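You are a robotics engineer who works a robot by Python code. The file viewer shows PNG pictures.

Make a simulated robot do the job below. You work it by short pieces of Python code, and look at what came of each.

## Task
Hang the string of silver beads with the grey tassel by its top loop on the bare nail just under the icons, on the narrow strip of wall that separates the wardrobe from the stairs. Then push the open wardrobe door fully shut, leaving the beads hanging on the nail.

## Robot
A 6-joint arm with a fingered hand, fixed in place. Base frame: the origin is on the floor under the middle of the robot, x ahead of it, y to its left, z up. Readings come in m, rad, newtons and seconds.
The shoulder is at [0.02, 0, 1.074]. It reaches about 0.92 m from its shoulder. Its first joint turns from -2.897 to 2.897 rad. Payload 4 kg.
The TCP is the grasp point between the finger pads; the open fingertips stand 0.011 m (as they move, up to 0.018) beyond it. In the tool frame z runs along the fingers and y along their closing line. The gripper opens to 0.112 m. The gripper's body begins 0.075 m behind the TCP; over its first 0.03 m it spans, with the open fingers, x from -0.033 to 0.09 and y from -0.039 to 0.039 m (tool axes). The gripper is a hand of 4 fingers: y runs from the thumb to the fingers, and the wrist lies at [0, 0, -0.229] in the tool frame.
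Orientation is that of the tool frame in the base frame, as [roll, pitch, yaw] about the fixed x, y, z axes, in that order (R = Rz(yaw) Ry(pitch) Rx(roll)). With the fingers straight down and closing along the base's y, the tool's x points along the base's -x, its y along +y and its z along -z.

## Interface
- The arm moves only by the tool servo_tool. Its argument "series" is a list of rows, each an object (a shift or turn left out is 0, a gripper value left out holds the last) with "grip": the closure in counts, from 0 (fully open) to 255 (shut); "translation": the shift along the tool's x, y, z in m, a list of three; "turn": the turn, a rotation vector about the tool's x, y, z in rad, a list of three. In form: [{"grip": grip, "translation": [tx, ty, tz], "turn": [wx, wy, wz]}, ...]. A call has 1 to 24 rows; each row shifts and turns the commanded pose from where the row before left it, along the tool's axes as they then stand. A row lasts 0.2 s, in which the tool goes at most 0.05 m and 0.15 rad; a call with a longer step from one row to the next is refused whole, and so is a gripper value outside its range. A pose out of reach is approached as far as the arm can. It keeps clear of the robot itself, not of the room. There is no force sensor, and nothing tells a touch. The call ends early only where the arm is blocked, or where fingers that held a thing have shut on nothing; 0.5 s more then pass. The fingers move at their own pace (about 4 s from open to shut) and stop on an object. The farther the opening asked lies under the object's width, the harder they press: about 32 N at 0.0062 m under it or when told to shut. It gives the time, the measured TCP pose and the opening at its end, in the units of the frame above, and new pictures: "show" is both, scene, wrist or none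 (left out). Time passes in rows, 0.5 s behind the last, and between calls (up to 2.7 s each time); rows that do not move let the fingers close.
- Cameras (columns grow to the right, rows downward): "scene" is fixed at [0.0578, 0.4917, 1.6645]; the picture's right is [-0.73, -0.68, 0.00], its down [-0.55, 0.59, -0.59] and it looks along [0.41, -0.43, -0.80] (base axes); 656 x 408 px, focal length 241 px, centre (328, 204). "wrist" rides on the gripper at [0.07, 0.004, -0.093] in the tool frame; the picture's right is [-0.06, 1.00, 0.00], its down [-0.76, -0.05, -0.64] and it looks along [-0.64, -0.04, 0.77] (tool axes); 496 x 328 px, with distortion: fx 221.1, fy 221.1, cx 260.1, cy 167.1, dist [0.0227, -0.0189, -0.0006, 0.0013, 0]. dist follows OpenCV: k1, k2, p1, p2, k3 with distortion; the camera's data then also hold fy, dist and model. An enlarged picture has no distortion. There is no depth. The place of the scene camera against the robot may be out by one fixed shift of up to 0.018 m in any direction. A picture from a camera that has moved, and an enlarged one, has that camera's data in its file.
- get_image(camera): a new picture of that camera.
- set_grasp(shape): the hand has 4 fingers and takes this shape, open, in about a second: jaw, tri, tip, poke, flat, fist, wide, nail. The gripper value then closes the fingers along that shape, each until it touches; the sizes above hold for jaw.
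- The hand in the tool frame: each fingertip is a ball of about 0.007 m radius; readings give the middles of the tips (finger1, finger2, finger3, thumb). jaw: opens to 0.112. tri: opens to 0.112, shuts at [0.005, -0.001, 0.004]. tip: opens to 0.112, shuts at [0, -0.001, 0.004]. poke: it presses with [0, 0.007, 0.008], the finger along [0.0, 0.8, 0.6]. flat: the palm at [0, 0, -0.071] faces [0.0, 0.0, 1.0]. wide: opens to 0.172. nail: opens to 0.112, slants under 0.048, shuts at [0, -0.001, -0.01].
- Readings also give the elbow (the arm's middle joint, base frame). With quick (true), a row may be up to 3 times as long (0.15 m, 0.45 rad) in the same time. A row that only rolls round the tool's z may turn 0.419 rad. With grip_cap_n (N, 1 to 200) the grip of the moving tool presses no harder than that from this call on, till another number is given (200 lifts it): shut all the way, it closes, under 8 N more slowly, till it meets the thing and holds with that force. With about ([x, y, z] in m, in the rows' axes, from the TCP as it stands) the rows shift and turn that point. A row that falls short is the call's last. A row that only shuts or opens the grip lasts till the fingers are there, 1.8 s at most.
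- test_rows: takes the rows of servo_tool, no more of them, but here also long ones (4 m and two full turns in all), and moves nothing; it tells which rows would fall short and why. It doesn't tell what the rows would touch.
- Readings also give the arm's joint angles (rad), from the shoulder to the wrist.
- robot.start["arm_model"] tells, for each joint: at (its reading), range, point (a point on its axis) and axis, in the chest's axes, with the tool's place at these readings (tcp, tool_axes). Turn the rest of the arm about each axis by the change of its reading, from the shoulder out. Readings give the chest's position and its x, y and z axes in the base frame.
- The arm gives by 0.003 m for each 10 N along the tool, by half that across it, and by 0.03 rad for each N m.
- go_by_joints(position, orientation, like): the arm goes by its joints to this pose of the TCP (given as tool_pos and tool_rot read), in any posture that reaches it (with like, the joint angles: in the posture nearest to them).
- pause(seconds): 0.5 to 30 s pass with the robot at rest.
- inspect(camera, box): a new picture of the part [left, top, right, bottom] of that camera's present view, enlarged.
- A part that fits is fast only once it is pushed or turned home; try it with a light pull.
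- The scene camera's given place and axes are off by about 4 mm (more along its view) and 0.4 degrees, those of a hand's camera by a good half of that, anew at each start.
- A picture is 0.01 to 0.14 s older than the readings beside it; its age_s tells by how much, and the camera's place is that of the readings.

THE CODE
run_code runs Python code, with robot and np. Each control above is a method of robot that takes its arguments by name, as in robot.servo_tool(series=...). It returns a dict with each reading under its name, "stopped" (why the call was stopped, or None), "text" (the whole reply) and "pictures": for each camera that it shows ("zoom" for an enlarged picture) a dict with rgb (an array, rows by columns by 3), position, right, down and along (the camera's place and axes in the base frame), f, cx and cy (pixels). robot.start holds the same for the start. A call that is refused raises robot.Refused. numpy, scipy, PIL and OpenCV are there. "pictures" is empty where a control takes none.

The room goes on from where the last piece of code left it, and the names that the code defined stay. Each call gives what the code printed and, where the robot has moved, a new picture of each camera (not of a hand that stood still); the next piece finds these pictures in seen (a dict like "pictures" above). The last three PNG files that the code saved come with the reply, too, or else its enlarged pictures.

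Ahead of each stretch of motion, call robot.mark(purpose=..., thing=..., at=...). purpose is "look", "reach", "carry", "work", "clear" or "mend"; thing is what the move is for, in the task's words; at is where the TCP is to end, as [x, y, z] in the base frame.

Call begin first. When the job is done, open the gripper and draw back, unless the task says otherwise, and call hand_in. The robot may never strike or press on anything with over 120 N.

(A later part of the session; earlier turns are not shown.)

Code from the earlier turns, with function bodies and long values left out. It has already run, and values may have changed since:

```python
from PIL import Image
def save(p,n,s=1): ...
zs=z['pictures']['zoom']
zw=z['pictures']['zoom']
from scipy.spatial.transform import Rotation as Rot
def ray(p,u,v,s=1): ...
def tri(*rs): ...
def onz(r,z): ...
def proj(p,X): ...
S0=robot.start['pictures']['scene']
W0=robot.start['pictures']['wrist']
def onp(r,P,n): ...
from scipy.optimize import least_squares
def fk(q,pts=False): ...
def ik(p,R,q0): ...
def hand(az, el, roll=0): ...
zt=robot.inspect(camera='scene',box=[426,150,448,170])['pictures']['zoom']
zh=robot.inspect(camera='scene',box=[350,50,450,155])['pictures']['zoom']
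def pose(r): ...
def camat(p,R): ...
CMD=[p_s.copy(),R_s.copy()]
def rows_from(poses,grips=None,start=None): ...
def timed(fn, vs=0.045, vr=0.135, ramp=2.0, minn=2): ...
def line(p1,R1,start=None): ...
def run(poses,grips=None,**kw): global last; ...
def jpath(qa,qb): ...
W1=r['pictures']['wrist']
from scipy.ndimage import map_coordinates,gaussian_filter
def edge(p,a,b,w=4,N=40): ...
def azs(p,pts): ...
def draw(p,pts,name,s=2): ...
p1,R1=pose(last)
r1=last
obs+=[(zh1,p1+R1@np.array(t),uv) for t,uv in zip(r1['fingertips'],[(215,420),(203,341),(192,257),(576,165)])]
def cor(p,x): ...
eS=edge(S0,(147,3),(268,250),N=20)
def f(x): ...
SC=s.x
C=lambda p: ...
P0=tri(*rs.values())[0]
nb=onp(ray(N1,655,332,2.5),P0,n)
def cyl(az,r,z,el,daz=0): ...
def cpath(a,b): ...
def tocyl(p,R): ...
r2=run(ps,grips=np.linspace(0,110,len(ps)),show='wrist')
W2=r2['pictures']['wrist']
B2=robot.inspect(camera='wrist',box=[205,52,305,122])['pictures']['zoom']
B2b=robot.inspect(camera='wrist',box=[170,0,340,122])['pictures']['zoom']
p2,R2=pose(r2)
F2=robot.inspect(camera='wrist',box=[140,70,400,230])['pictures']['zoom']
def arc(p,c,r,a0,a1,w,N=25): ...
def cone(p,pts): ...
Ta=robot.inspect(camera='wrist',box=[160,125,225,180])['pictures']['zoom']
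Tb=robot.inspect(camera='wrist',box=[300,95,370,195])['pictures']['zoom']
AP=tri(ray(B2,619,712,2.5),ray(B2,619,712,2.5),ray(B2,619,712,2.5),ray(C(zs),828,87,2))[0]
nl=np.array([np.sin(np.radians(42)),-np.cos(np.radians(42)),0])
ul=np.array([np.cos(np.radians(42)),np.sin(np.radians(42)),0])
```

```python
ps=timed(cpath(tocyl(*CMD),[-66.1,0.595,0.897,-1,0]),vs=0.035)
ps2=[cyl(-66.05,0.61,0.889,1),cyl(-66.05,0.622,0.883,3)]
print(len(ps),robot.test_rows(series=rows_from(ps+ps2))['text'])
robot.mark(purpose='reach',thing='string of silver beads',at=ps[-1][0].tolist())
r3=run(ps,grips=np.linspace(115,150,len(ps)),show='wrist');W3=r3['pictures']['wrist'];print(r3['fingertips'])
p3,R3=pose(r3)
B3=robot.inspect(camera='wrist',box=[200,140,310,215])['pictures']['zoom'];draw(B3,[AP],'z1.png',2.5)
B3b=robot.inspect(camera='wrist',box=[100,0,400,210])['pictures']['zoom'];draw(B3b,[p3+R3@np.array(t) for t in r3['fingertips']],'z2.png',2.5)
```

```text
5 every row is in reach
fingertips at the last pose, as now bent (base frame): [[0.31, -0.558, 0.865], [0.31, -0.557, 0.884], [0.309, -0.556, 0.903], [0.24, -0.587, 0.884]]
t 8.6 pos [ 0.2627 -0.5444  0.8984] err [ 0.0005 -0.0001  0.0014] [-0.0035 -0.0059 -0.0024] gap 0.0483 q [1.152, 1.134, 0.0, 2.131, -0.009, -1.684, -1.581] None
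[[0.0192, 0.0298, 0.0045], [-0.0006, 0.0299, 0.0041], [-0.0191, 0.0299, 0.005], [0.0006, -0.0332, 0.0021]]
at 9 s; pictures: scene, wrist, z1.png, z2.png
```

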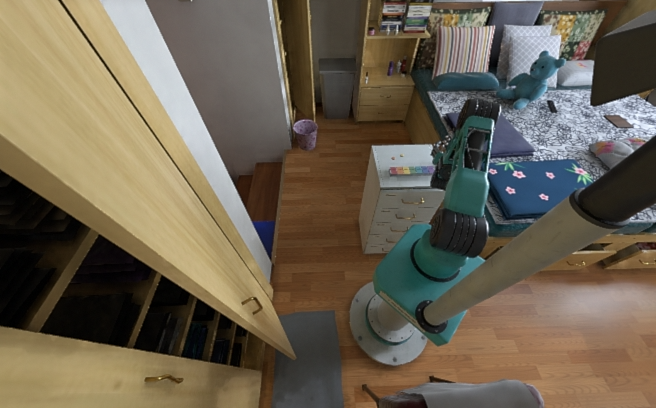

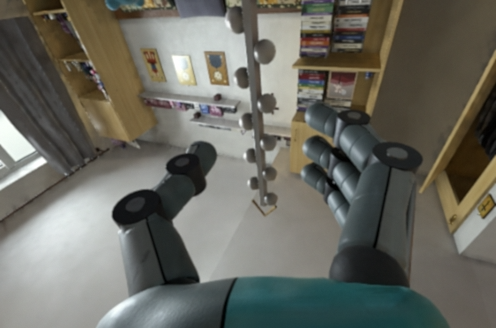

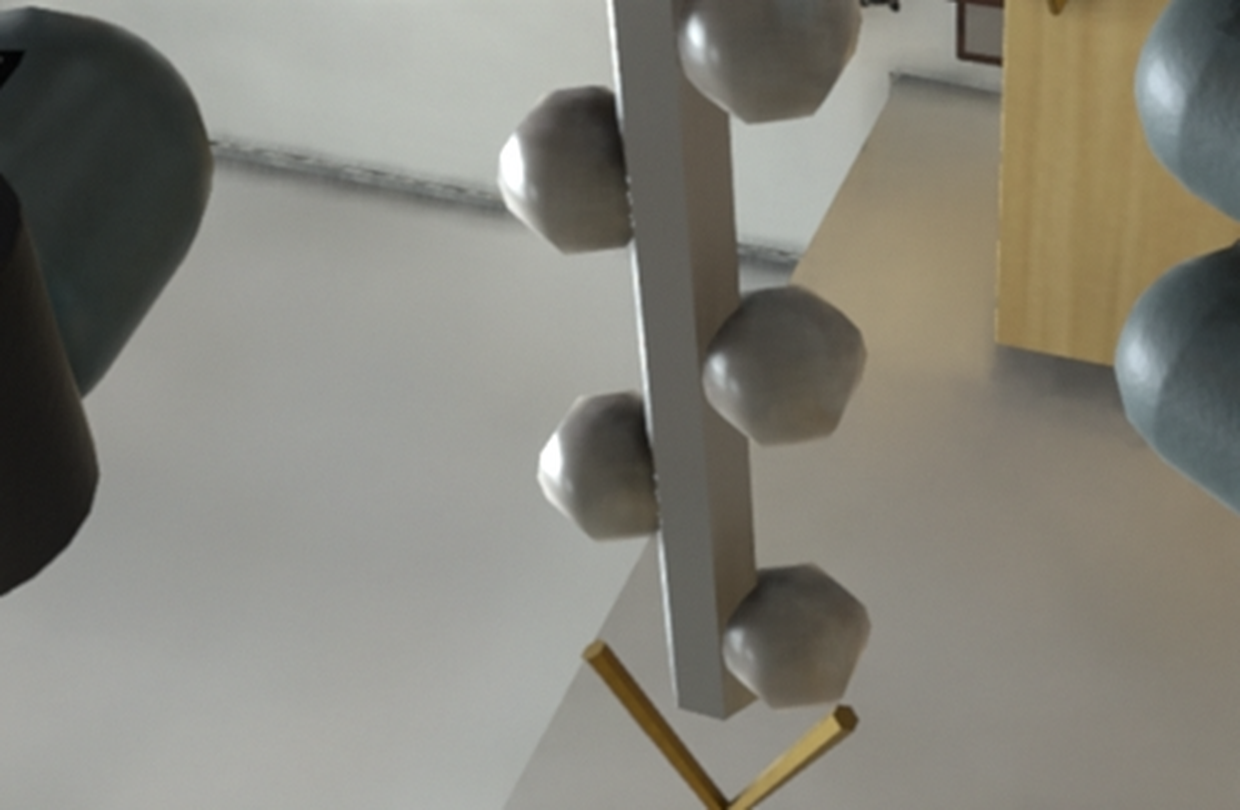

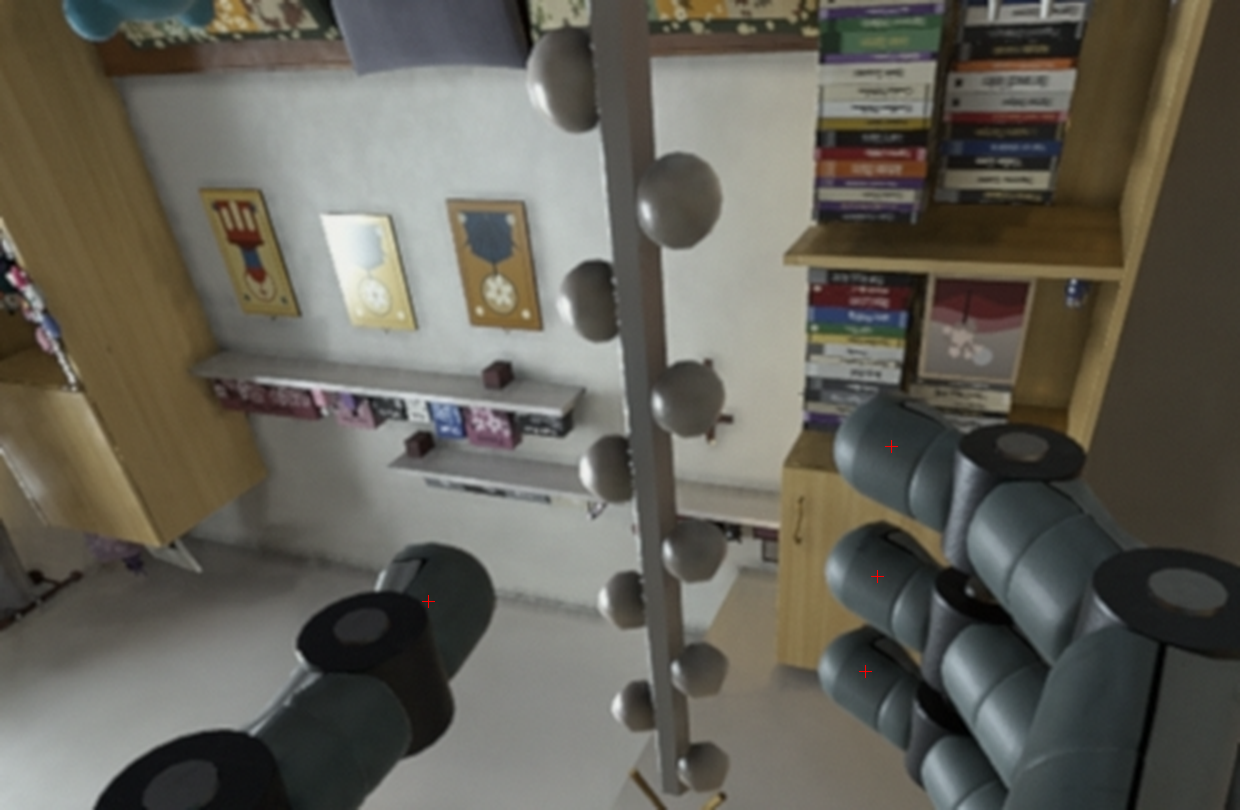

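```python
def model(m):
    pitch,off,hw,H,d0=m   # object frame: origin at loop base centre, x loop normal (away), y left, z up
    M={i:np.array([0,off*(1 if i%2==0 else -1),-d0-i*pitch]) for i in range(12)}
    M.update(apex=np.array([0,0,H]),L=np.array([0,hw,0]),R=np.array([0,-hw,0]));return M
O=[(B2,'apex',(619,712)),(B2,'R',(474,485)),(B2,'L',(739,497)),(B2,0,(684,383)),(B2,1,(490,176))]
O+=[(B2b,i,uv) for i,uv in enumerate([(656,564),(546,446),(640,316),(521,182),(622,24)])]
O+=[(B3,'R',(595,651)),(B3,'L',(845,718)),(B3,'apex',(725,812)),(B3,0,(796,636)),(B3,1,(615,466)),(B3,2,(784,365)),(B3,3,(584,169))]
O+=[(B3b,i+4,uv) for i,uv in enumerate([(694,549),(613,468),(688,398),(597,300),(679,200),(573,79)])]
def f(x):
    M=model(x[6:]);R=Rot.from_euler('xyz',x[3:6]).as_matrix()
    return np.concatenate([((proj(p,x[:3]+R@M[k])+.5)*2.5-.5-uv)/(2.5*p['f'])*1000 for p,k,uv in O])
s=least_squares(f,np.r_[AP-[0,0,.017],0,0,np.radians(-48),.0135,.0065,.0103,.017,.0075],x_scale=0.01)
print(s.x[:3],np.degrees(s.x[3:6]),s.x[6:]*1000,s.fun.round(1))
OBJ=s.x;M=model(s.x[6:]);Ro=Rot.from_euler('xyz',s.x[3:6]).as_matrix()
G=s.x[:3]+Ro@(M[6]*[1,0,1]);print(G,tocyl(G,R3),R3.T@(G-p3))
z=robot.inspect(camera='scene',box=[405,130,475,195])['pictures']['zoom'];save(z,'z1.png',2)
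print('sun corners',[onz(ray(zw,*uv,2),z_) for z_ in (0.78,0.79) for uv in [(260,219),(281,108)]])
```

```text
[ 0.2747 -0.5747  0.9728] [ -0.2722  -0.2059 -43.858 ] [13.7286  6.9041 10.7113 16.569   7.8622] [-0.1 -1.1 -0.9  0.7 -1.3  0.4 -1.6  0.5 -1.5  0.5 -0.7  1.1 -1.6  0.6
 -0.8  0.5 -2.4  1.  -1.5 -2.8  0.7 -0.6  1.2 -0.9  2.3  1.4  1.  -0.4
  1.4 -0.6  0.6 -1.1  0.7 -0.9  1.8  0.9  2.8  0.1  0.3 -0.1 -0.   0.3
 -0.3 -0.2 -0.3  0.6]
[ 0.2746 -0.5753  0.8825] [-66.2068   0.6284   0.8825  -0.6619   0.3053] [ 0.0155 -0.0017  0.0332]
sun corners [array([ 0.2722, -0.5214,  0.78  ]), array([ 0.2393, -0.4879,  0.78  ]), array([ 0.2714, -0.5123,  0.79  ]), array([ 0.239 , -0.4794,  0.79  ])]
at 9 s; pictures: z1.png
```

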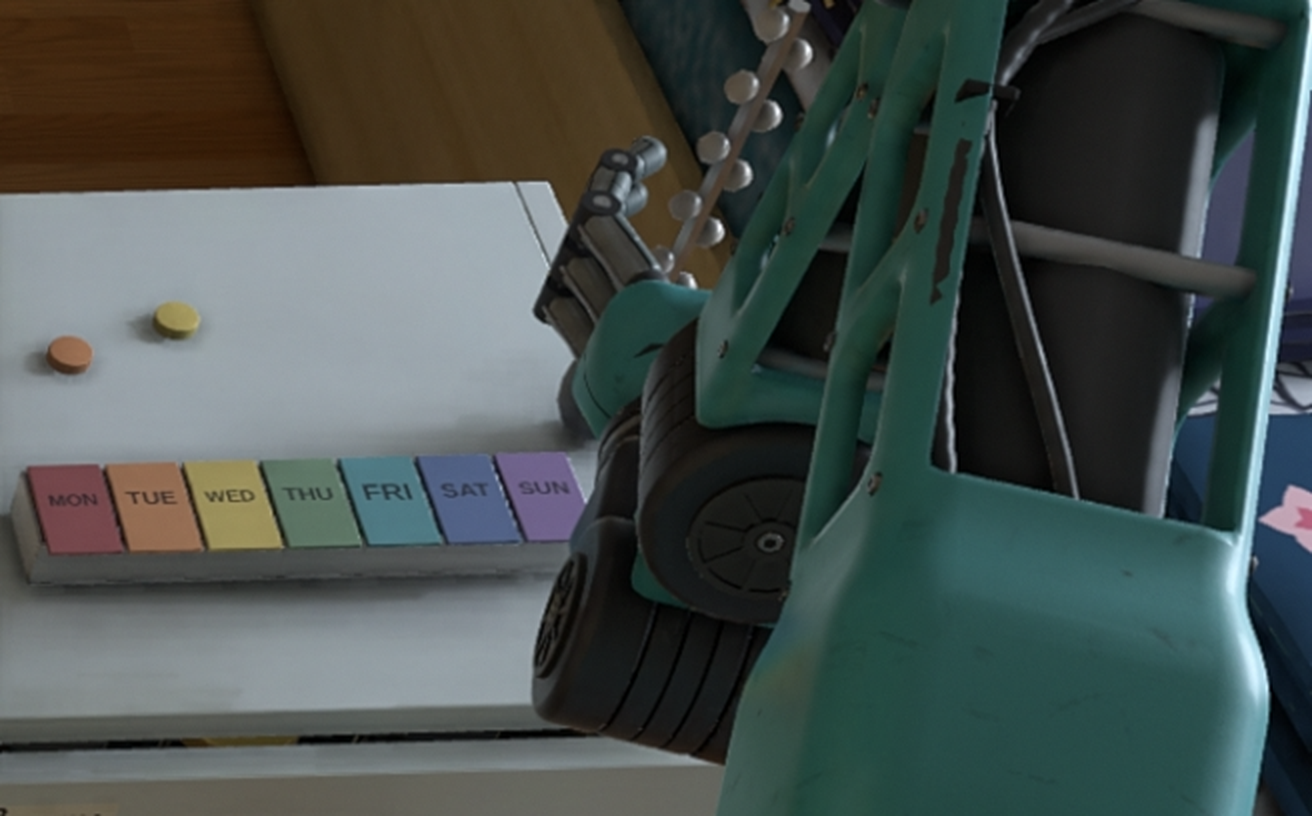

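```python
zp=z
OS=[(zs,OBJ[:3]+Ro@M[i],uv) for i,uv in enumerate([(766,163),(797,201),(727,244),(758,281),(690,322),(720,359),(653,398),(684,432),(618,470),(649,503),(585,540)])]
def f(x):
    o=[(proj(cor(p,x),X)*2+.5-uv)/4 for p,X,uv in obs]+[(proj(cor(p,x),X)*2+.5-uv)/8 for p,X,uv in OS]
    A=azs(cor(S0,x),eS)
    return np.r_[np.concatenate(o),x[:3]/0.012,x[3:]/0.005,(A-A.mean())/0.08]
s=least_squares(f,SC);SC=s.x;print(SC)
zd=robot.inspect(camera='scene',box=[345,175,425,260])['pictures']['zoom'];save(zd,'z1.png',2)
print('sun',tri(ray(C(zs),498,719,2),ray(zw,260,219,2)),'mon',tri(ray(C(zp),26,465,2),ray(zw,839,590,2)),tri(ray(C(zp),50,555,2),ray(zw,876,515,2)),'pill',tri(ray(C(zp),177,317,2),ray(zw,582,620,2)))
print('tassel',tri(ray(C(zs),566,628,2),ray(zw,137,244,2)))
# ellipsoid fit
def ell(x):
    c=np.array([0.2745,-0.576,x[0]])+np.r_[x[3:5],0];S=1/np.array([x[1],x[1],x[2]]);o=[]
    for p,uvs in((C(zt),[(502,470),(512,415),(560,338),(630,290),(806,370),(795,430),(742,510),(670,556),(590,571),(520,535)]),(zw,[(100,189),(170,202),(220,228),(233,258),(220,285),(170,299),(115,293),(41,225)])):
        for uv in uvs:
            a,d=ray(p,*uv,2);a=(a-c)*S;d=d*S;d/=np.linalg.norm(d);o.append(np.linalg.norm(np.cross(a,d))-1)
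    return np.r_[o,x[3:5]*20]
s=least_squares(ell,[0.783,0.018,0.03,0,0],x_scale=0.01);print(s.x,s.fun.round(2))
```

```text
[-0.007  -0.0093 -0.009  -0.0003 -0.0047  0.0006]
sun (array([ 0.2679, -0.5021,  0.8043]), [0.0031, 0.0031]) mon (array([ 0.4146, -0.343 ,  0.8147]), [0.0006, 0.0006]) (array([ 0.3877, -0.3226,  0.7999]), [0.0023, 0.0023]) pill (array([ 0.4265, -0.4762,  0.7962]), [0.0008, 0.0008])
tassel (array([ 0.2735, -0.5598,  0.7984]), [0.0029, 0.0029])
[0.7844 0.0199 0.03   0.0015 0.0015] [-0.06 -0.05 -0.05 -0.04  0.18  0.13  0.   -0.14 -0.17 -0.1  -0.14 -0.07
  0.15  0.19  0.16 -0.02 -0.12 -0.12  0.03  0.03]
at 9 s; pictures: z1.png
```

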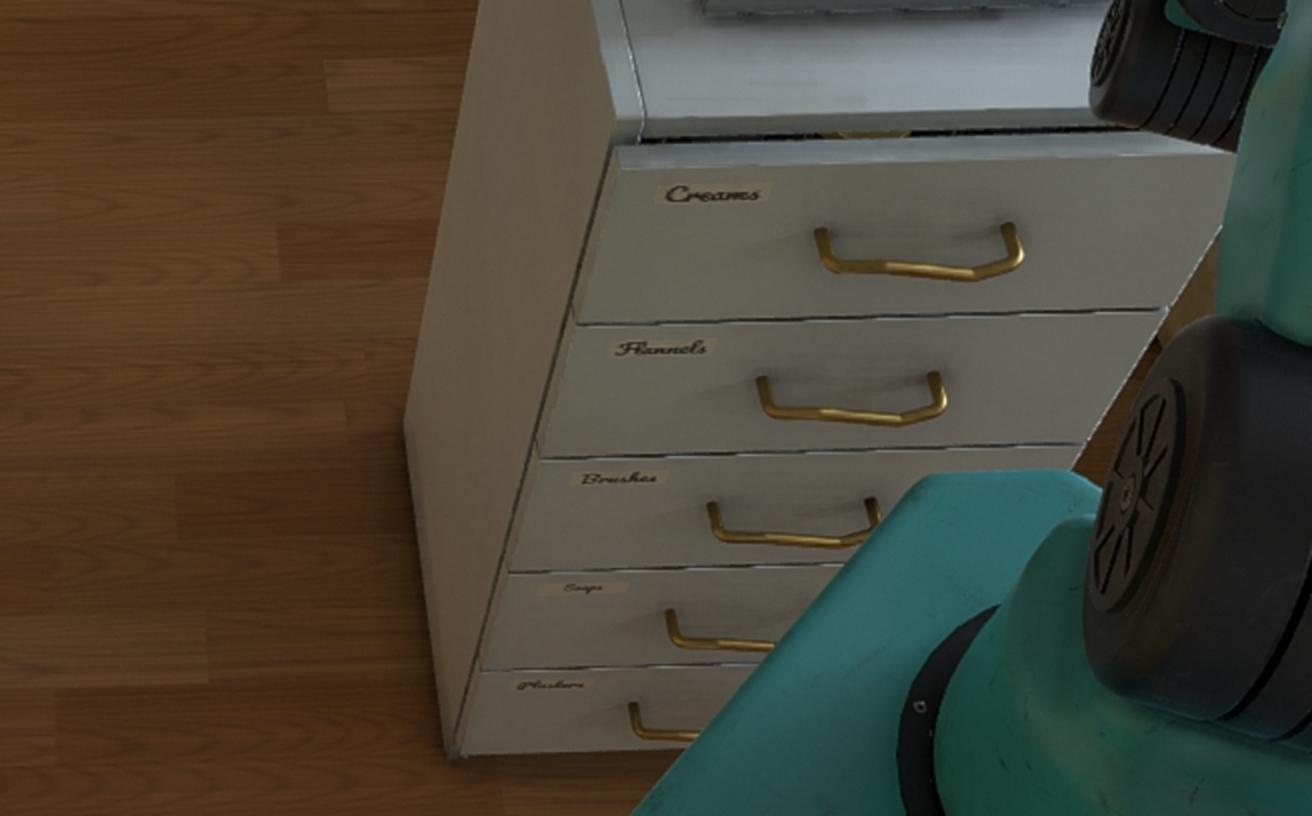

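```python
up=np.array([0,0,1.])
b=onz(ray(C(zd),447,758,2),0);t=tri(ray(C(zd),615,120,2),(b,up));print(b,t)
b2=onz(ray(C(zd),404,428,2),0);print(b2,tri(ray(C(zh),439,746,2),(b2,up)))
print('W0',tri(ray(W0,410,175,2.5),(b,up)),tri(ray(W0,309,355,2.5),(b2,up)))
for zt_ in (0.755,0.765):
    c=onz(ray(C(zp),30,583,2),zt_);print(c,tri(ray(C(zp),38,556,2),(c,up)))
    c=onz(ray(zw,897,505,2),zt_);print(c,tri(ray(zw,880,518,2),(c,up)))
zq=robot.inspect(camera='scene',box=[385,160,415,180])['pictures']['zoom'];save(zq,'z1.png',2)
```

```text
[ 0.3901 -0.2524  0.    ] (array([ 0.3904, -0.2522,  0.7569]), [0.0004, 0.0004])
[ 0.6052 -0.4665  0.    ] (array([ 0.6055, -0.4664,  0.7615]), [0.0003, 0.0003])
W0 (array([ 0.3906, -0.2521,  0.7444]), [0.0006, 0.0006]) (array([ 0.6065, -0.4656,  0.7516]), [0.0016, 0.0016])
[ 0.4    -0.3468  0.755 ] (array([ 0.4   , -0.3468,  0.7707]), [0.0, 0.0])
[ 0.3992 -0.3373  0.755 ] (array([ 0.3993, -0.3373,  0.7724]), [0.0, 0.0])
[ 0.3961 -0.3375  0.765 ] (array([ 0.3961, -0.3375,  0.7806]), [0.0, 0.0])
[ 0.3964 -0.3316  0.765 ] (array([ 0.3964, -0.3315,  0.7821]), [0.0, 0.0])
at 9 s; pictures: z1.png
```

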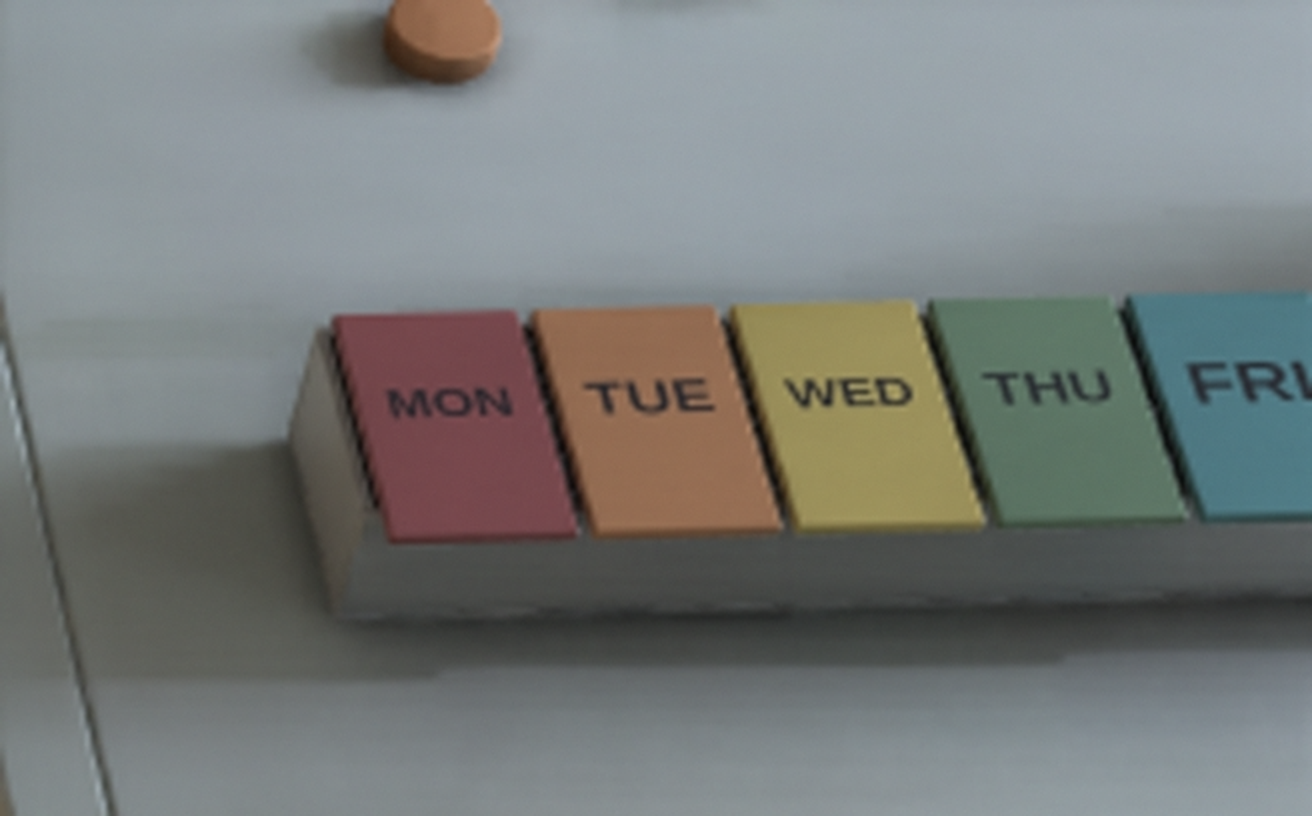

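```python
ps=timed(cpath(tocyl(*CMD),[-66.06,0.6243,0.8813,2.6,0]),vs=0.018)
robot.mark(purpose='reach',thing='string of silver beads',at=ps[-1][0].tolist())
r4=run(ps,grips=np.linspace(158,172,len(ps)),show='wrist',grip_cap_n=12);W4=r4['pictures']['wrist'];print(r4['fingertips'])
p4,R4=pose(r4);print('rod in tool',R4.T@(G-p4))
B4=robot.inspect(camera='wrist',box=[160,70,360,260])['pictures']['zoom']
draw(B4,[p4+R4@np.array(t) for t in r4['fingertips']]+[OBJ[:3]+Ro@M[k] for k in M],'z2.png',3)
```

```text
t 9.9 pos [ 0.2749 -0.5712  0.8812] err [ 0.0005 -0.0003 -0.0001] [-0.0009 -0.0033  0.0034] gap 0.036 q [1.152, 1.216, 0.0, 1.983, -0.01, -1.677, -1.578] None
[[0.0183, 0.0252, 0.0042], [-0.0003, 0.0251, 0.0042], [-0.0189, 0.0255, 0.0039], [-0.0002, -0.0251, 0.0031]]
rod in tool [-0.0012 -0.0019  0.0036]
at 10 s; pictures: scene, wrist, z2.png
```

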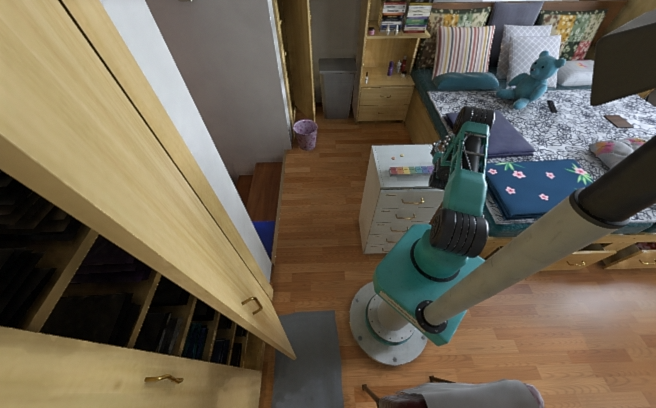

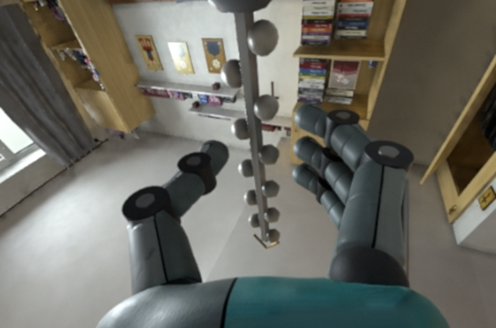

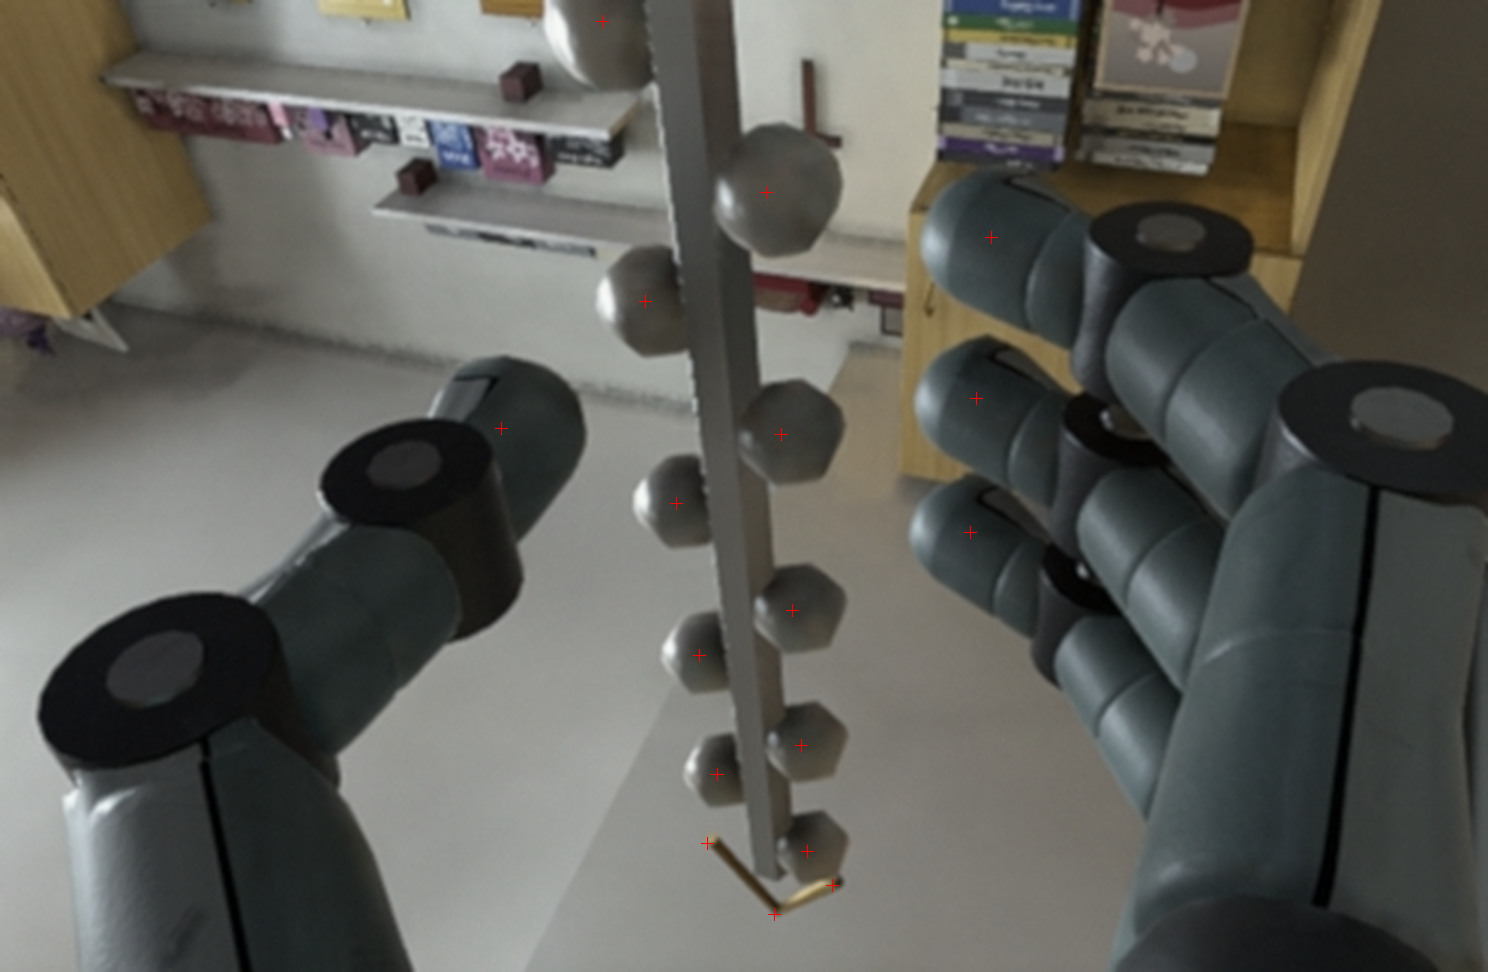

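```python
r5=run([tuple(CMD)],grips=[255],show='wrist',grip_cap_n=12);print(r5['fingertips'])
p5,R5=pose(r5)
B5=robot.inspect(camera='wrist',box=[160,70,360,260])['pictures']['zoom']
draw(B5,[p5+R5@np.array(t) for t in r5['fingertips']]+[OBJ[:3]+Ro@M[k] for k in M],'z2.png',3)
```

```text
t 12.1 pos [ 0.2749 -0.5711  0.8814] err [ 0.0005 -0.0002  0.0001] [-0.0019 -0.0013  0.0028] gap 0.0052 q [1.152, 1.216, 0.0, 1.983, -0.01, -1.677, -1.578] None
[[0.0194, 0.0058, 0.0038], [0.0003, 0.0073, 0.0043], [-0.0189, 0.0067, 0.004], [0.0004, -0.009, 0.002]]
at 12 s; pictures: scene, wrist, z2.png
```

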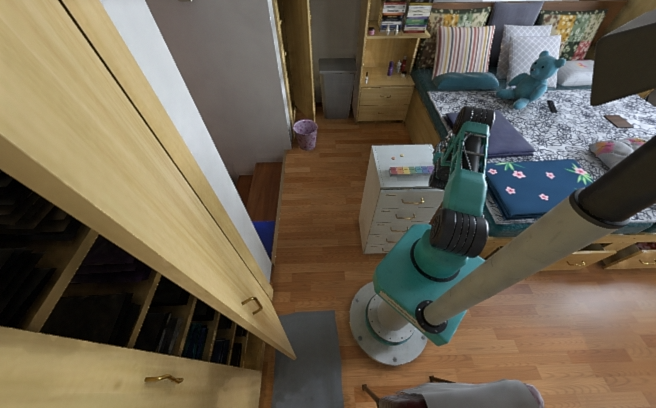

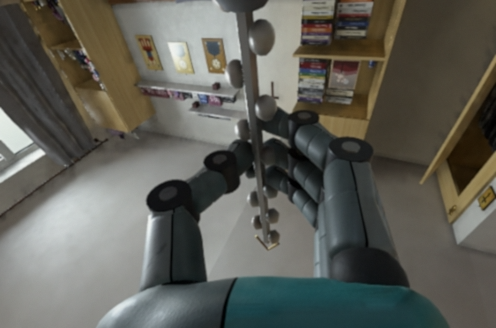

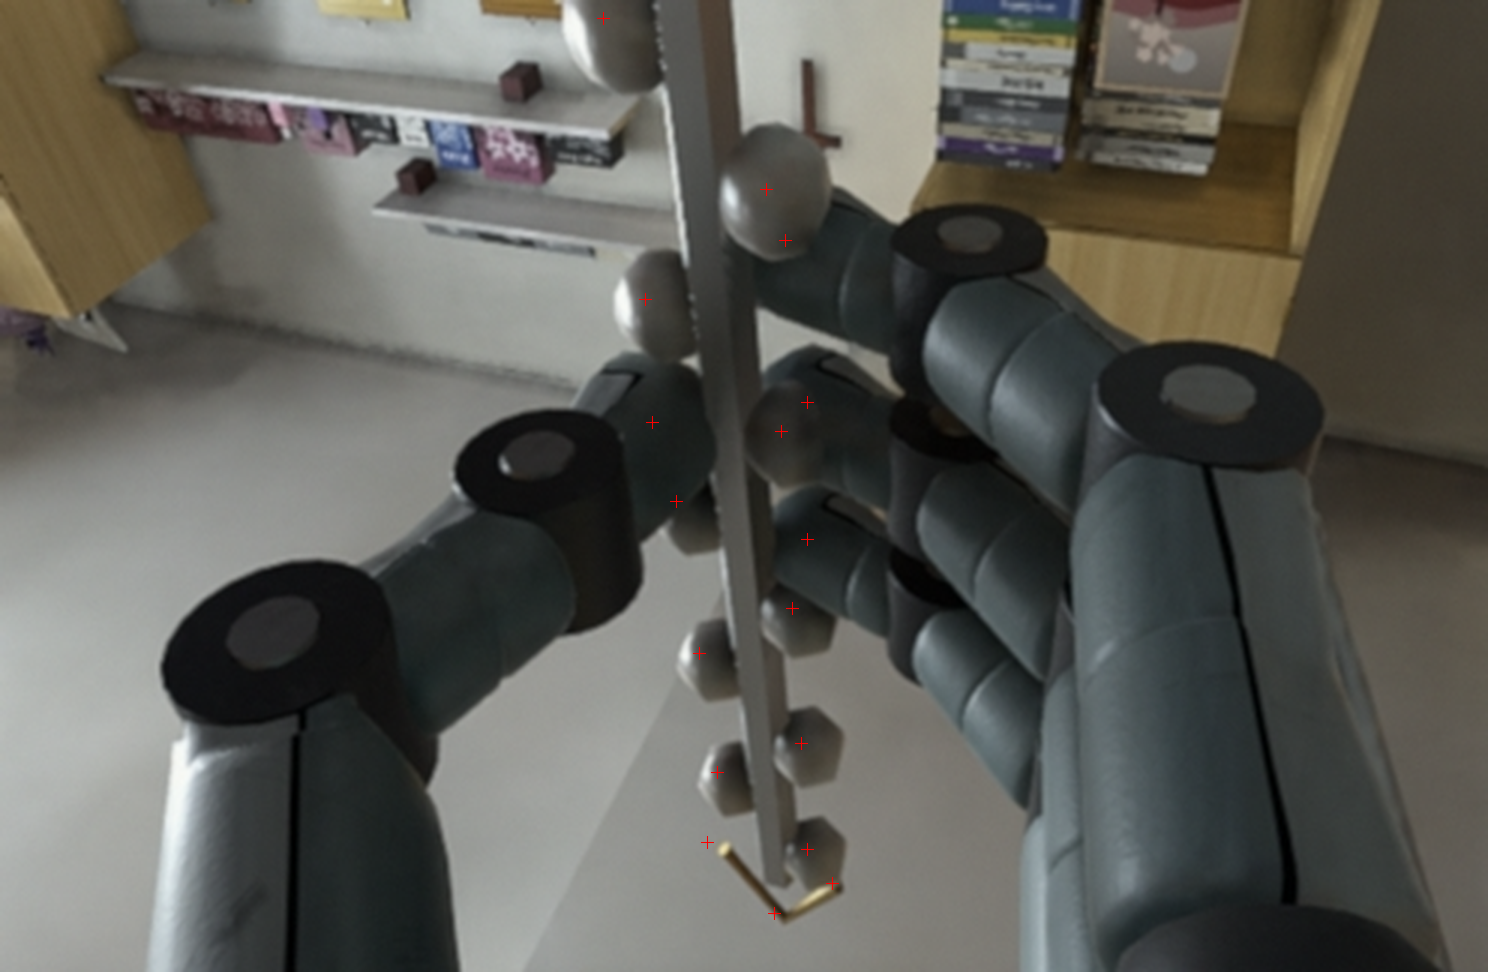

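```python
c=tocyl(*CMD);ps=timed(cpath(c,c+[0,0,0.07,0,0]),vs=0.025)
robot.mark(purpose='carry',thing='string of silver beads',at=ps[-1][0].tolist())
r6=run(ps);print(r6['fingertips'])
p6,R6=pose(r6)
B6=robot.inspect(camera='wrist',box=[160,70,360,260])['pictures']['zoom'];save(B6,'z1.png',3)
B6b=robot.inspect(camera='wrist',box=[230,205,300,255])['pictures']['zoom'];save(B6b,'z2.png',2.5)
```

```text
t 13.4 pos [ 0.2756 -0.5689  0.95  ] err [ 0.0012  0.002  -0.0013] [-0.0009 -0.0033  0.004 ] gap 0.0045 q [1.152, 1.033, 0.0, 2.087, -0.03, -1.597, -1.595] None
[[0.0194, 0.0058, 0.0038], [0.0001, 0.0052, 0.0045], [-0.0187, 0.0058, 0.0053], [0.0004, -0.009, 0.002]]
at 13 s; pictures: scene, wrist, z1.png, z2.png
```

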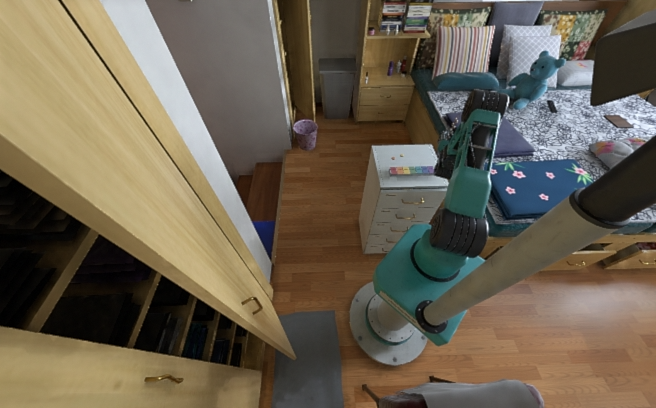

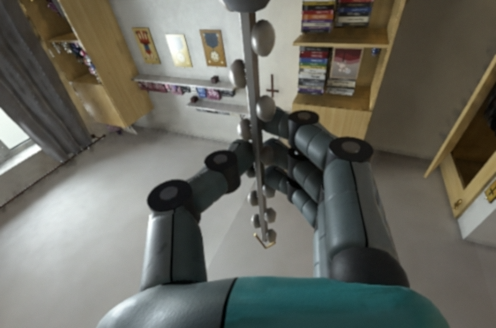

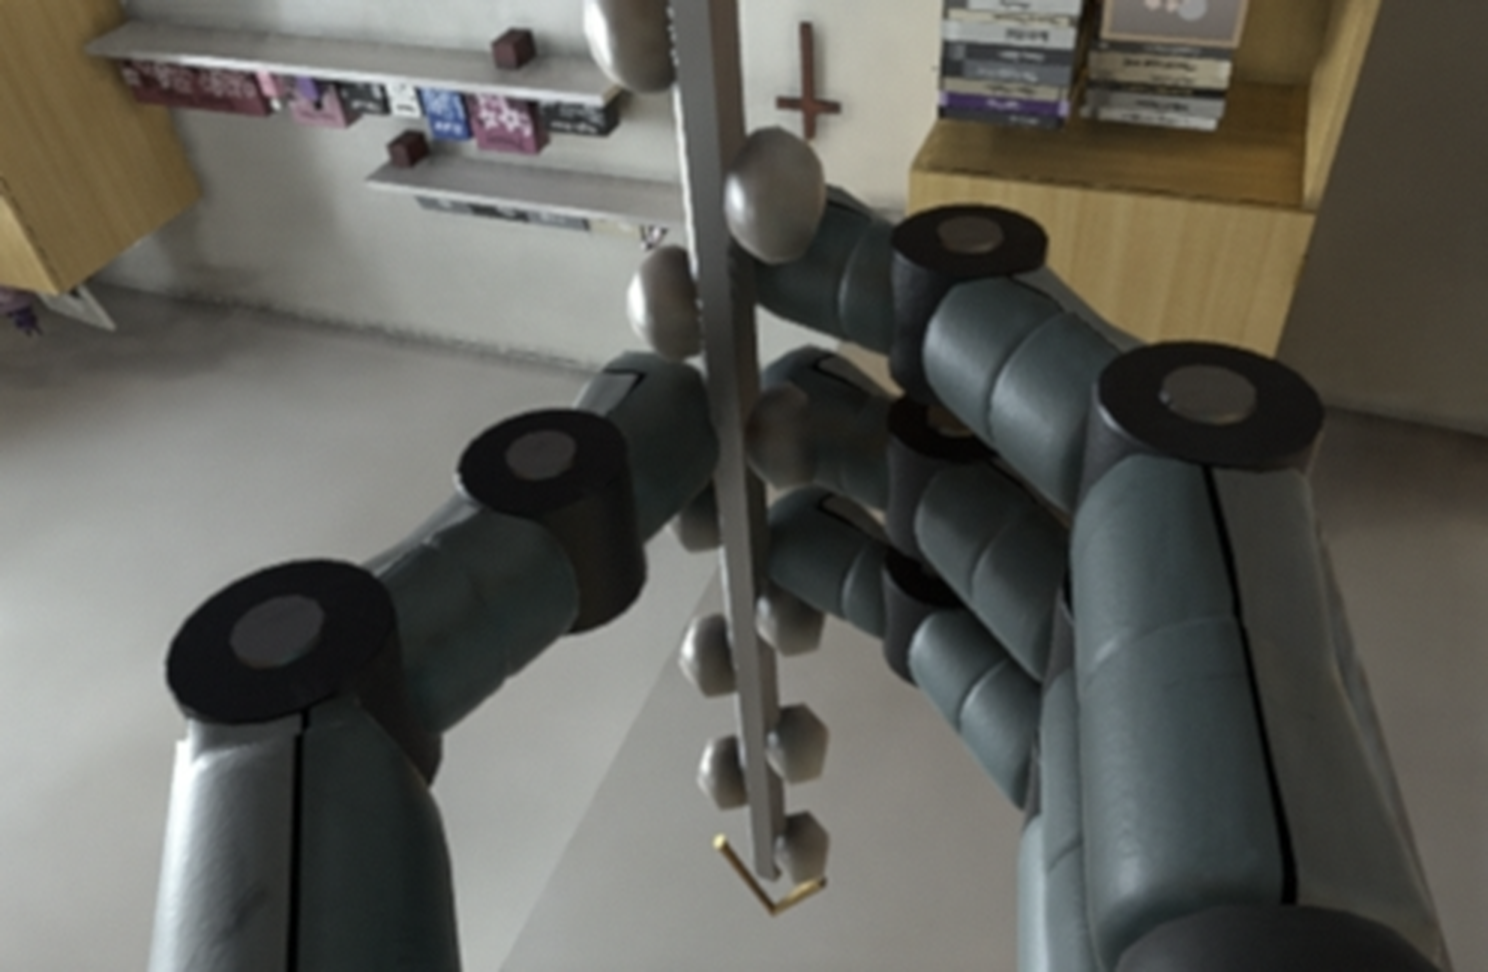

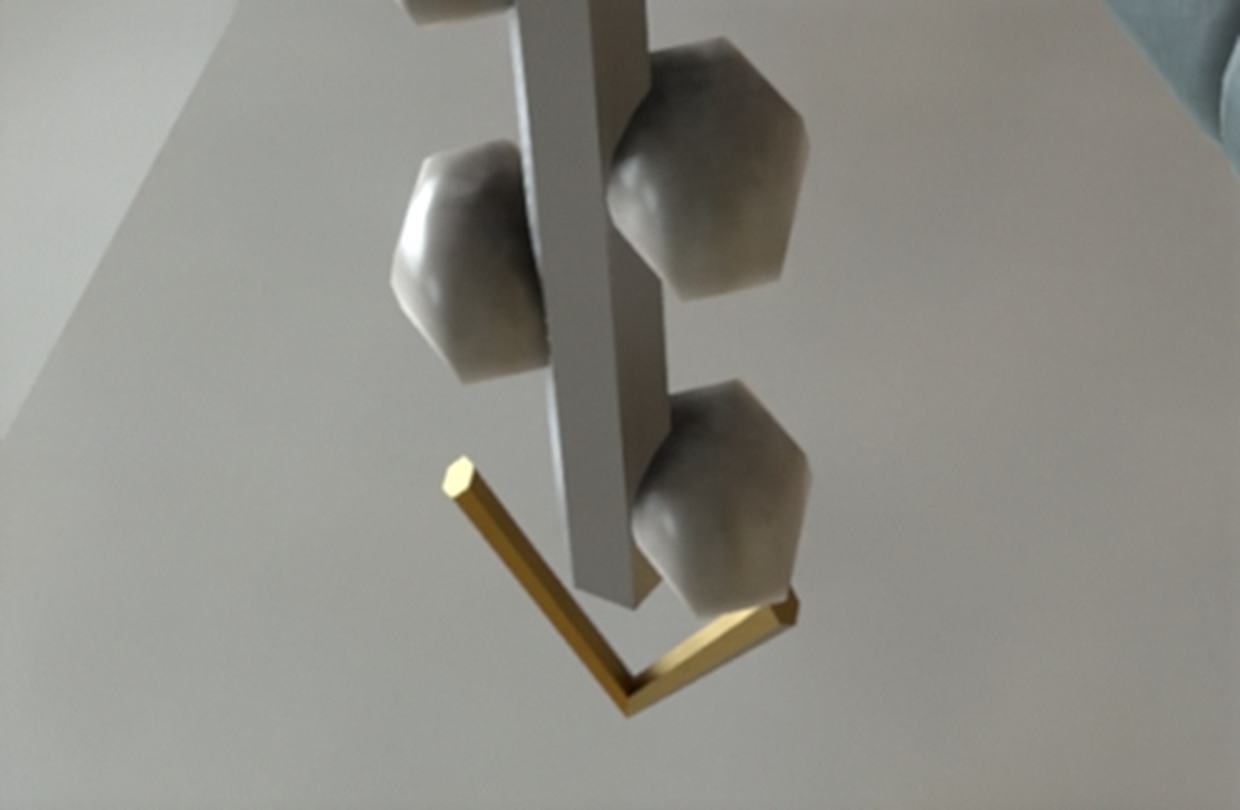

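```python
n=-np.array([np.cos(np.radians(43.5)),np.sin(np.radians(43.5)),0]);aw=np.array([n[1],-n[0],0])  # aw: left when facing the wall
NH=nb+0.017*n
for c in ([18,0.70,1.38,3,0],[20,0.70,1.39,3,0],[22,0.71,1.40,3,0],[22,0.71,1.42,3,2],[21,0.70,1.42,3,2],[23,0.72,1.42,3,1],[22.5,0.74,1.465,3,0]):
    p,R=cyl(*c);print(c,p,'wall',((p-P0)@n).round(3),'nail px',proj(camat(p,R),NH).round(),'loop in scene',proj(C(S0),p+[0,0,0.11]).round())
```

```text
[18, 0.7, 1.38, 3, 0] [0.6868 0.216  1.38  ] wall 0.121 nail px [329. 220.] loop in scene [195.  12.]
[20, 0.7, 1.39, 3, 0] [0.6789 0.2391 1.39  ] wall 0.111 nail px [308. 214.] loop in scene [185.  10.]
[22, 0.71, 1.4, 3, 0] [0.6794 0.2657 1.4   ] wall 0.092 nail px [288. 216.] loop in scene [169.   6.]
[22, 0.71, 1.42, 3, 2] [0.6794 0.2657 1.42  ] wall 0.092 nail px [286. 206.] loop in scene [164.  -7.]
[21, 0.7, 1.42, 3, 2] [0.6746 0.2506 1.42  ] wall 0.106 nail px [296. 199.] loop in scene [172.  -8.]
[23, 0.72, 1.42, 3, 1] [0.6839 0.281  1.42  ] wall 0.079 nail px [276. 214.] loop in scene [154.  -6.]
[22.5, 0.74, 1.465, 3, 0] [0.7048 0.2829 1.465 ] wall 0.062 nail px [285. 203.] loop in scene [133. -41.]
at 13 s; pictures: none, as the robot has not moved
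```

```python
ps=timed(cpath(tocyl(*CMD),[21,0.705,1.385,3,1]),vs=0.0495,ramp=2.0);print(len(ps),robot.test_rows(series=rows_from(ps[:24]))['text'])
robot.mark(purpose='carry',thing='string of silver beads',at=ps[-1][0].tolist())
r7=run(ps,show='wrist');p7,R7=pose(r7);W7=r7['pictures']['wrist']
B7=robot.inspect(camera='wrist',box=[235,198,320,254])['pictures']['zoom'];save(B7,'z1.png',2.5)
B7b=robot.inspect(camera='wrist',box=[150,0,360,150])['pictures']['zoom'];save(B7b,'z2.png',2.5)
u=proj(C(S0),p7+[0,0,0.05]);print(u)
Z7=robot.inspect(camera='scene',box=[int(u[0]-50),0,int(u[0]+50),62])['pictures']['zoom'];save(Z7,'z3.png',2)
```

```text
24 every row is in reach
fingertips at the last pose, as now bent (base frame): [[0.681, 0.261, 1.367], [0.68, 0.261, 1.386], [0.679, 0.261, 1.405], [0.684, 0.246, 1.386]]
t 18.8 pos [0.6767 0.2552 1.3852] err [-0.0026  0.0029  0.0002] [0.001  0.0016 0.0003] gap 0.0044 q [-0.36, 0.375, 0.0, 1.477, -0.024, -0.332, -1.578] None
[192.387   47.9545]
at 19 s; pictures: scene, wrist, z1.png, z2.png, z3.png
```

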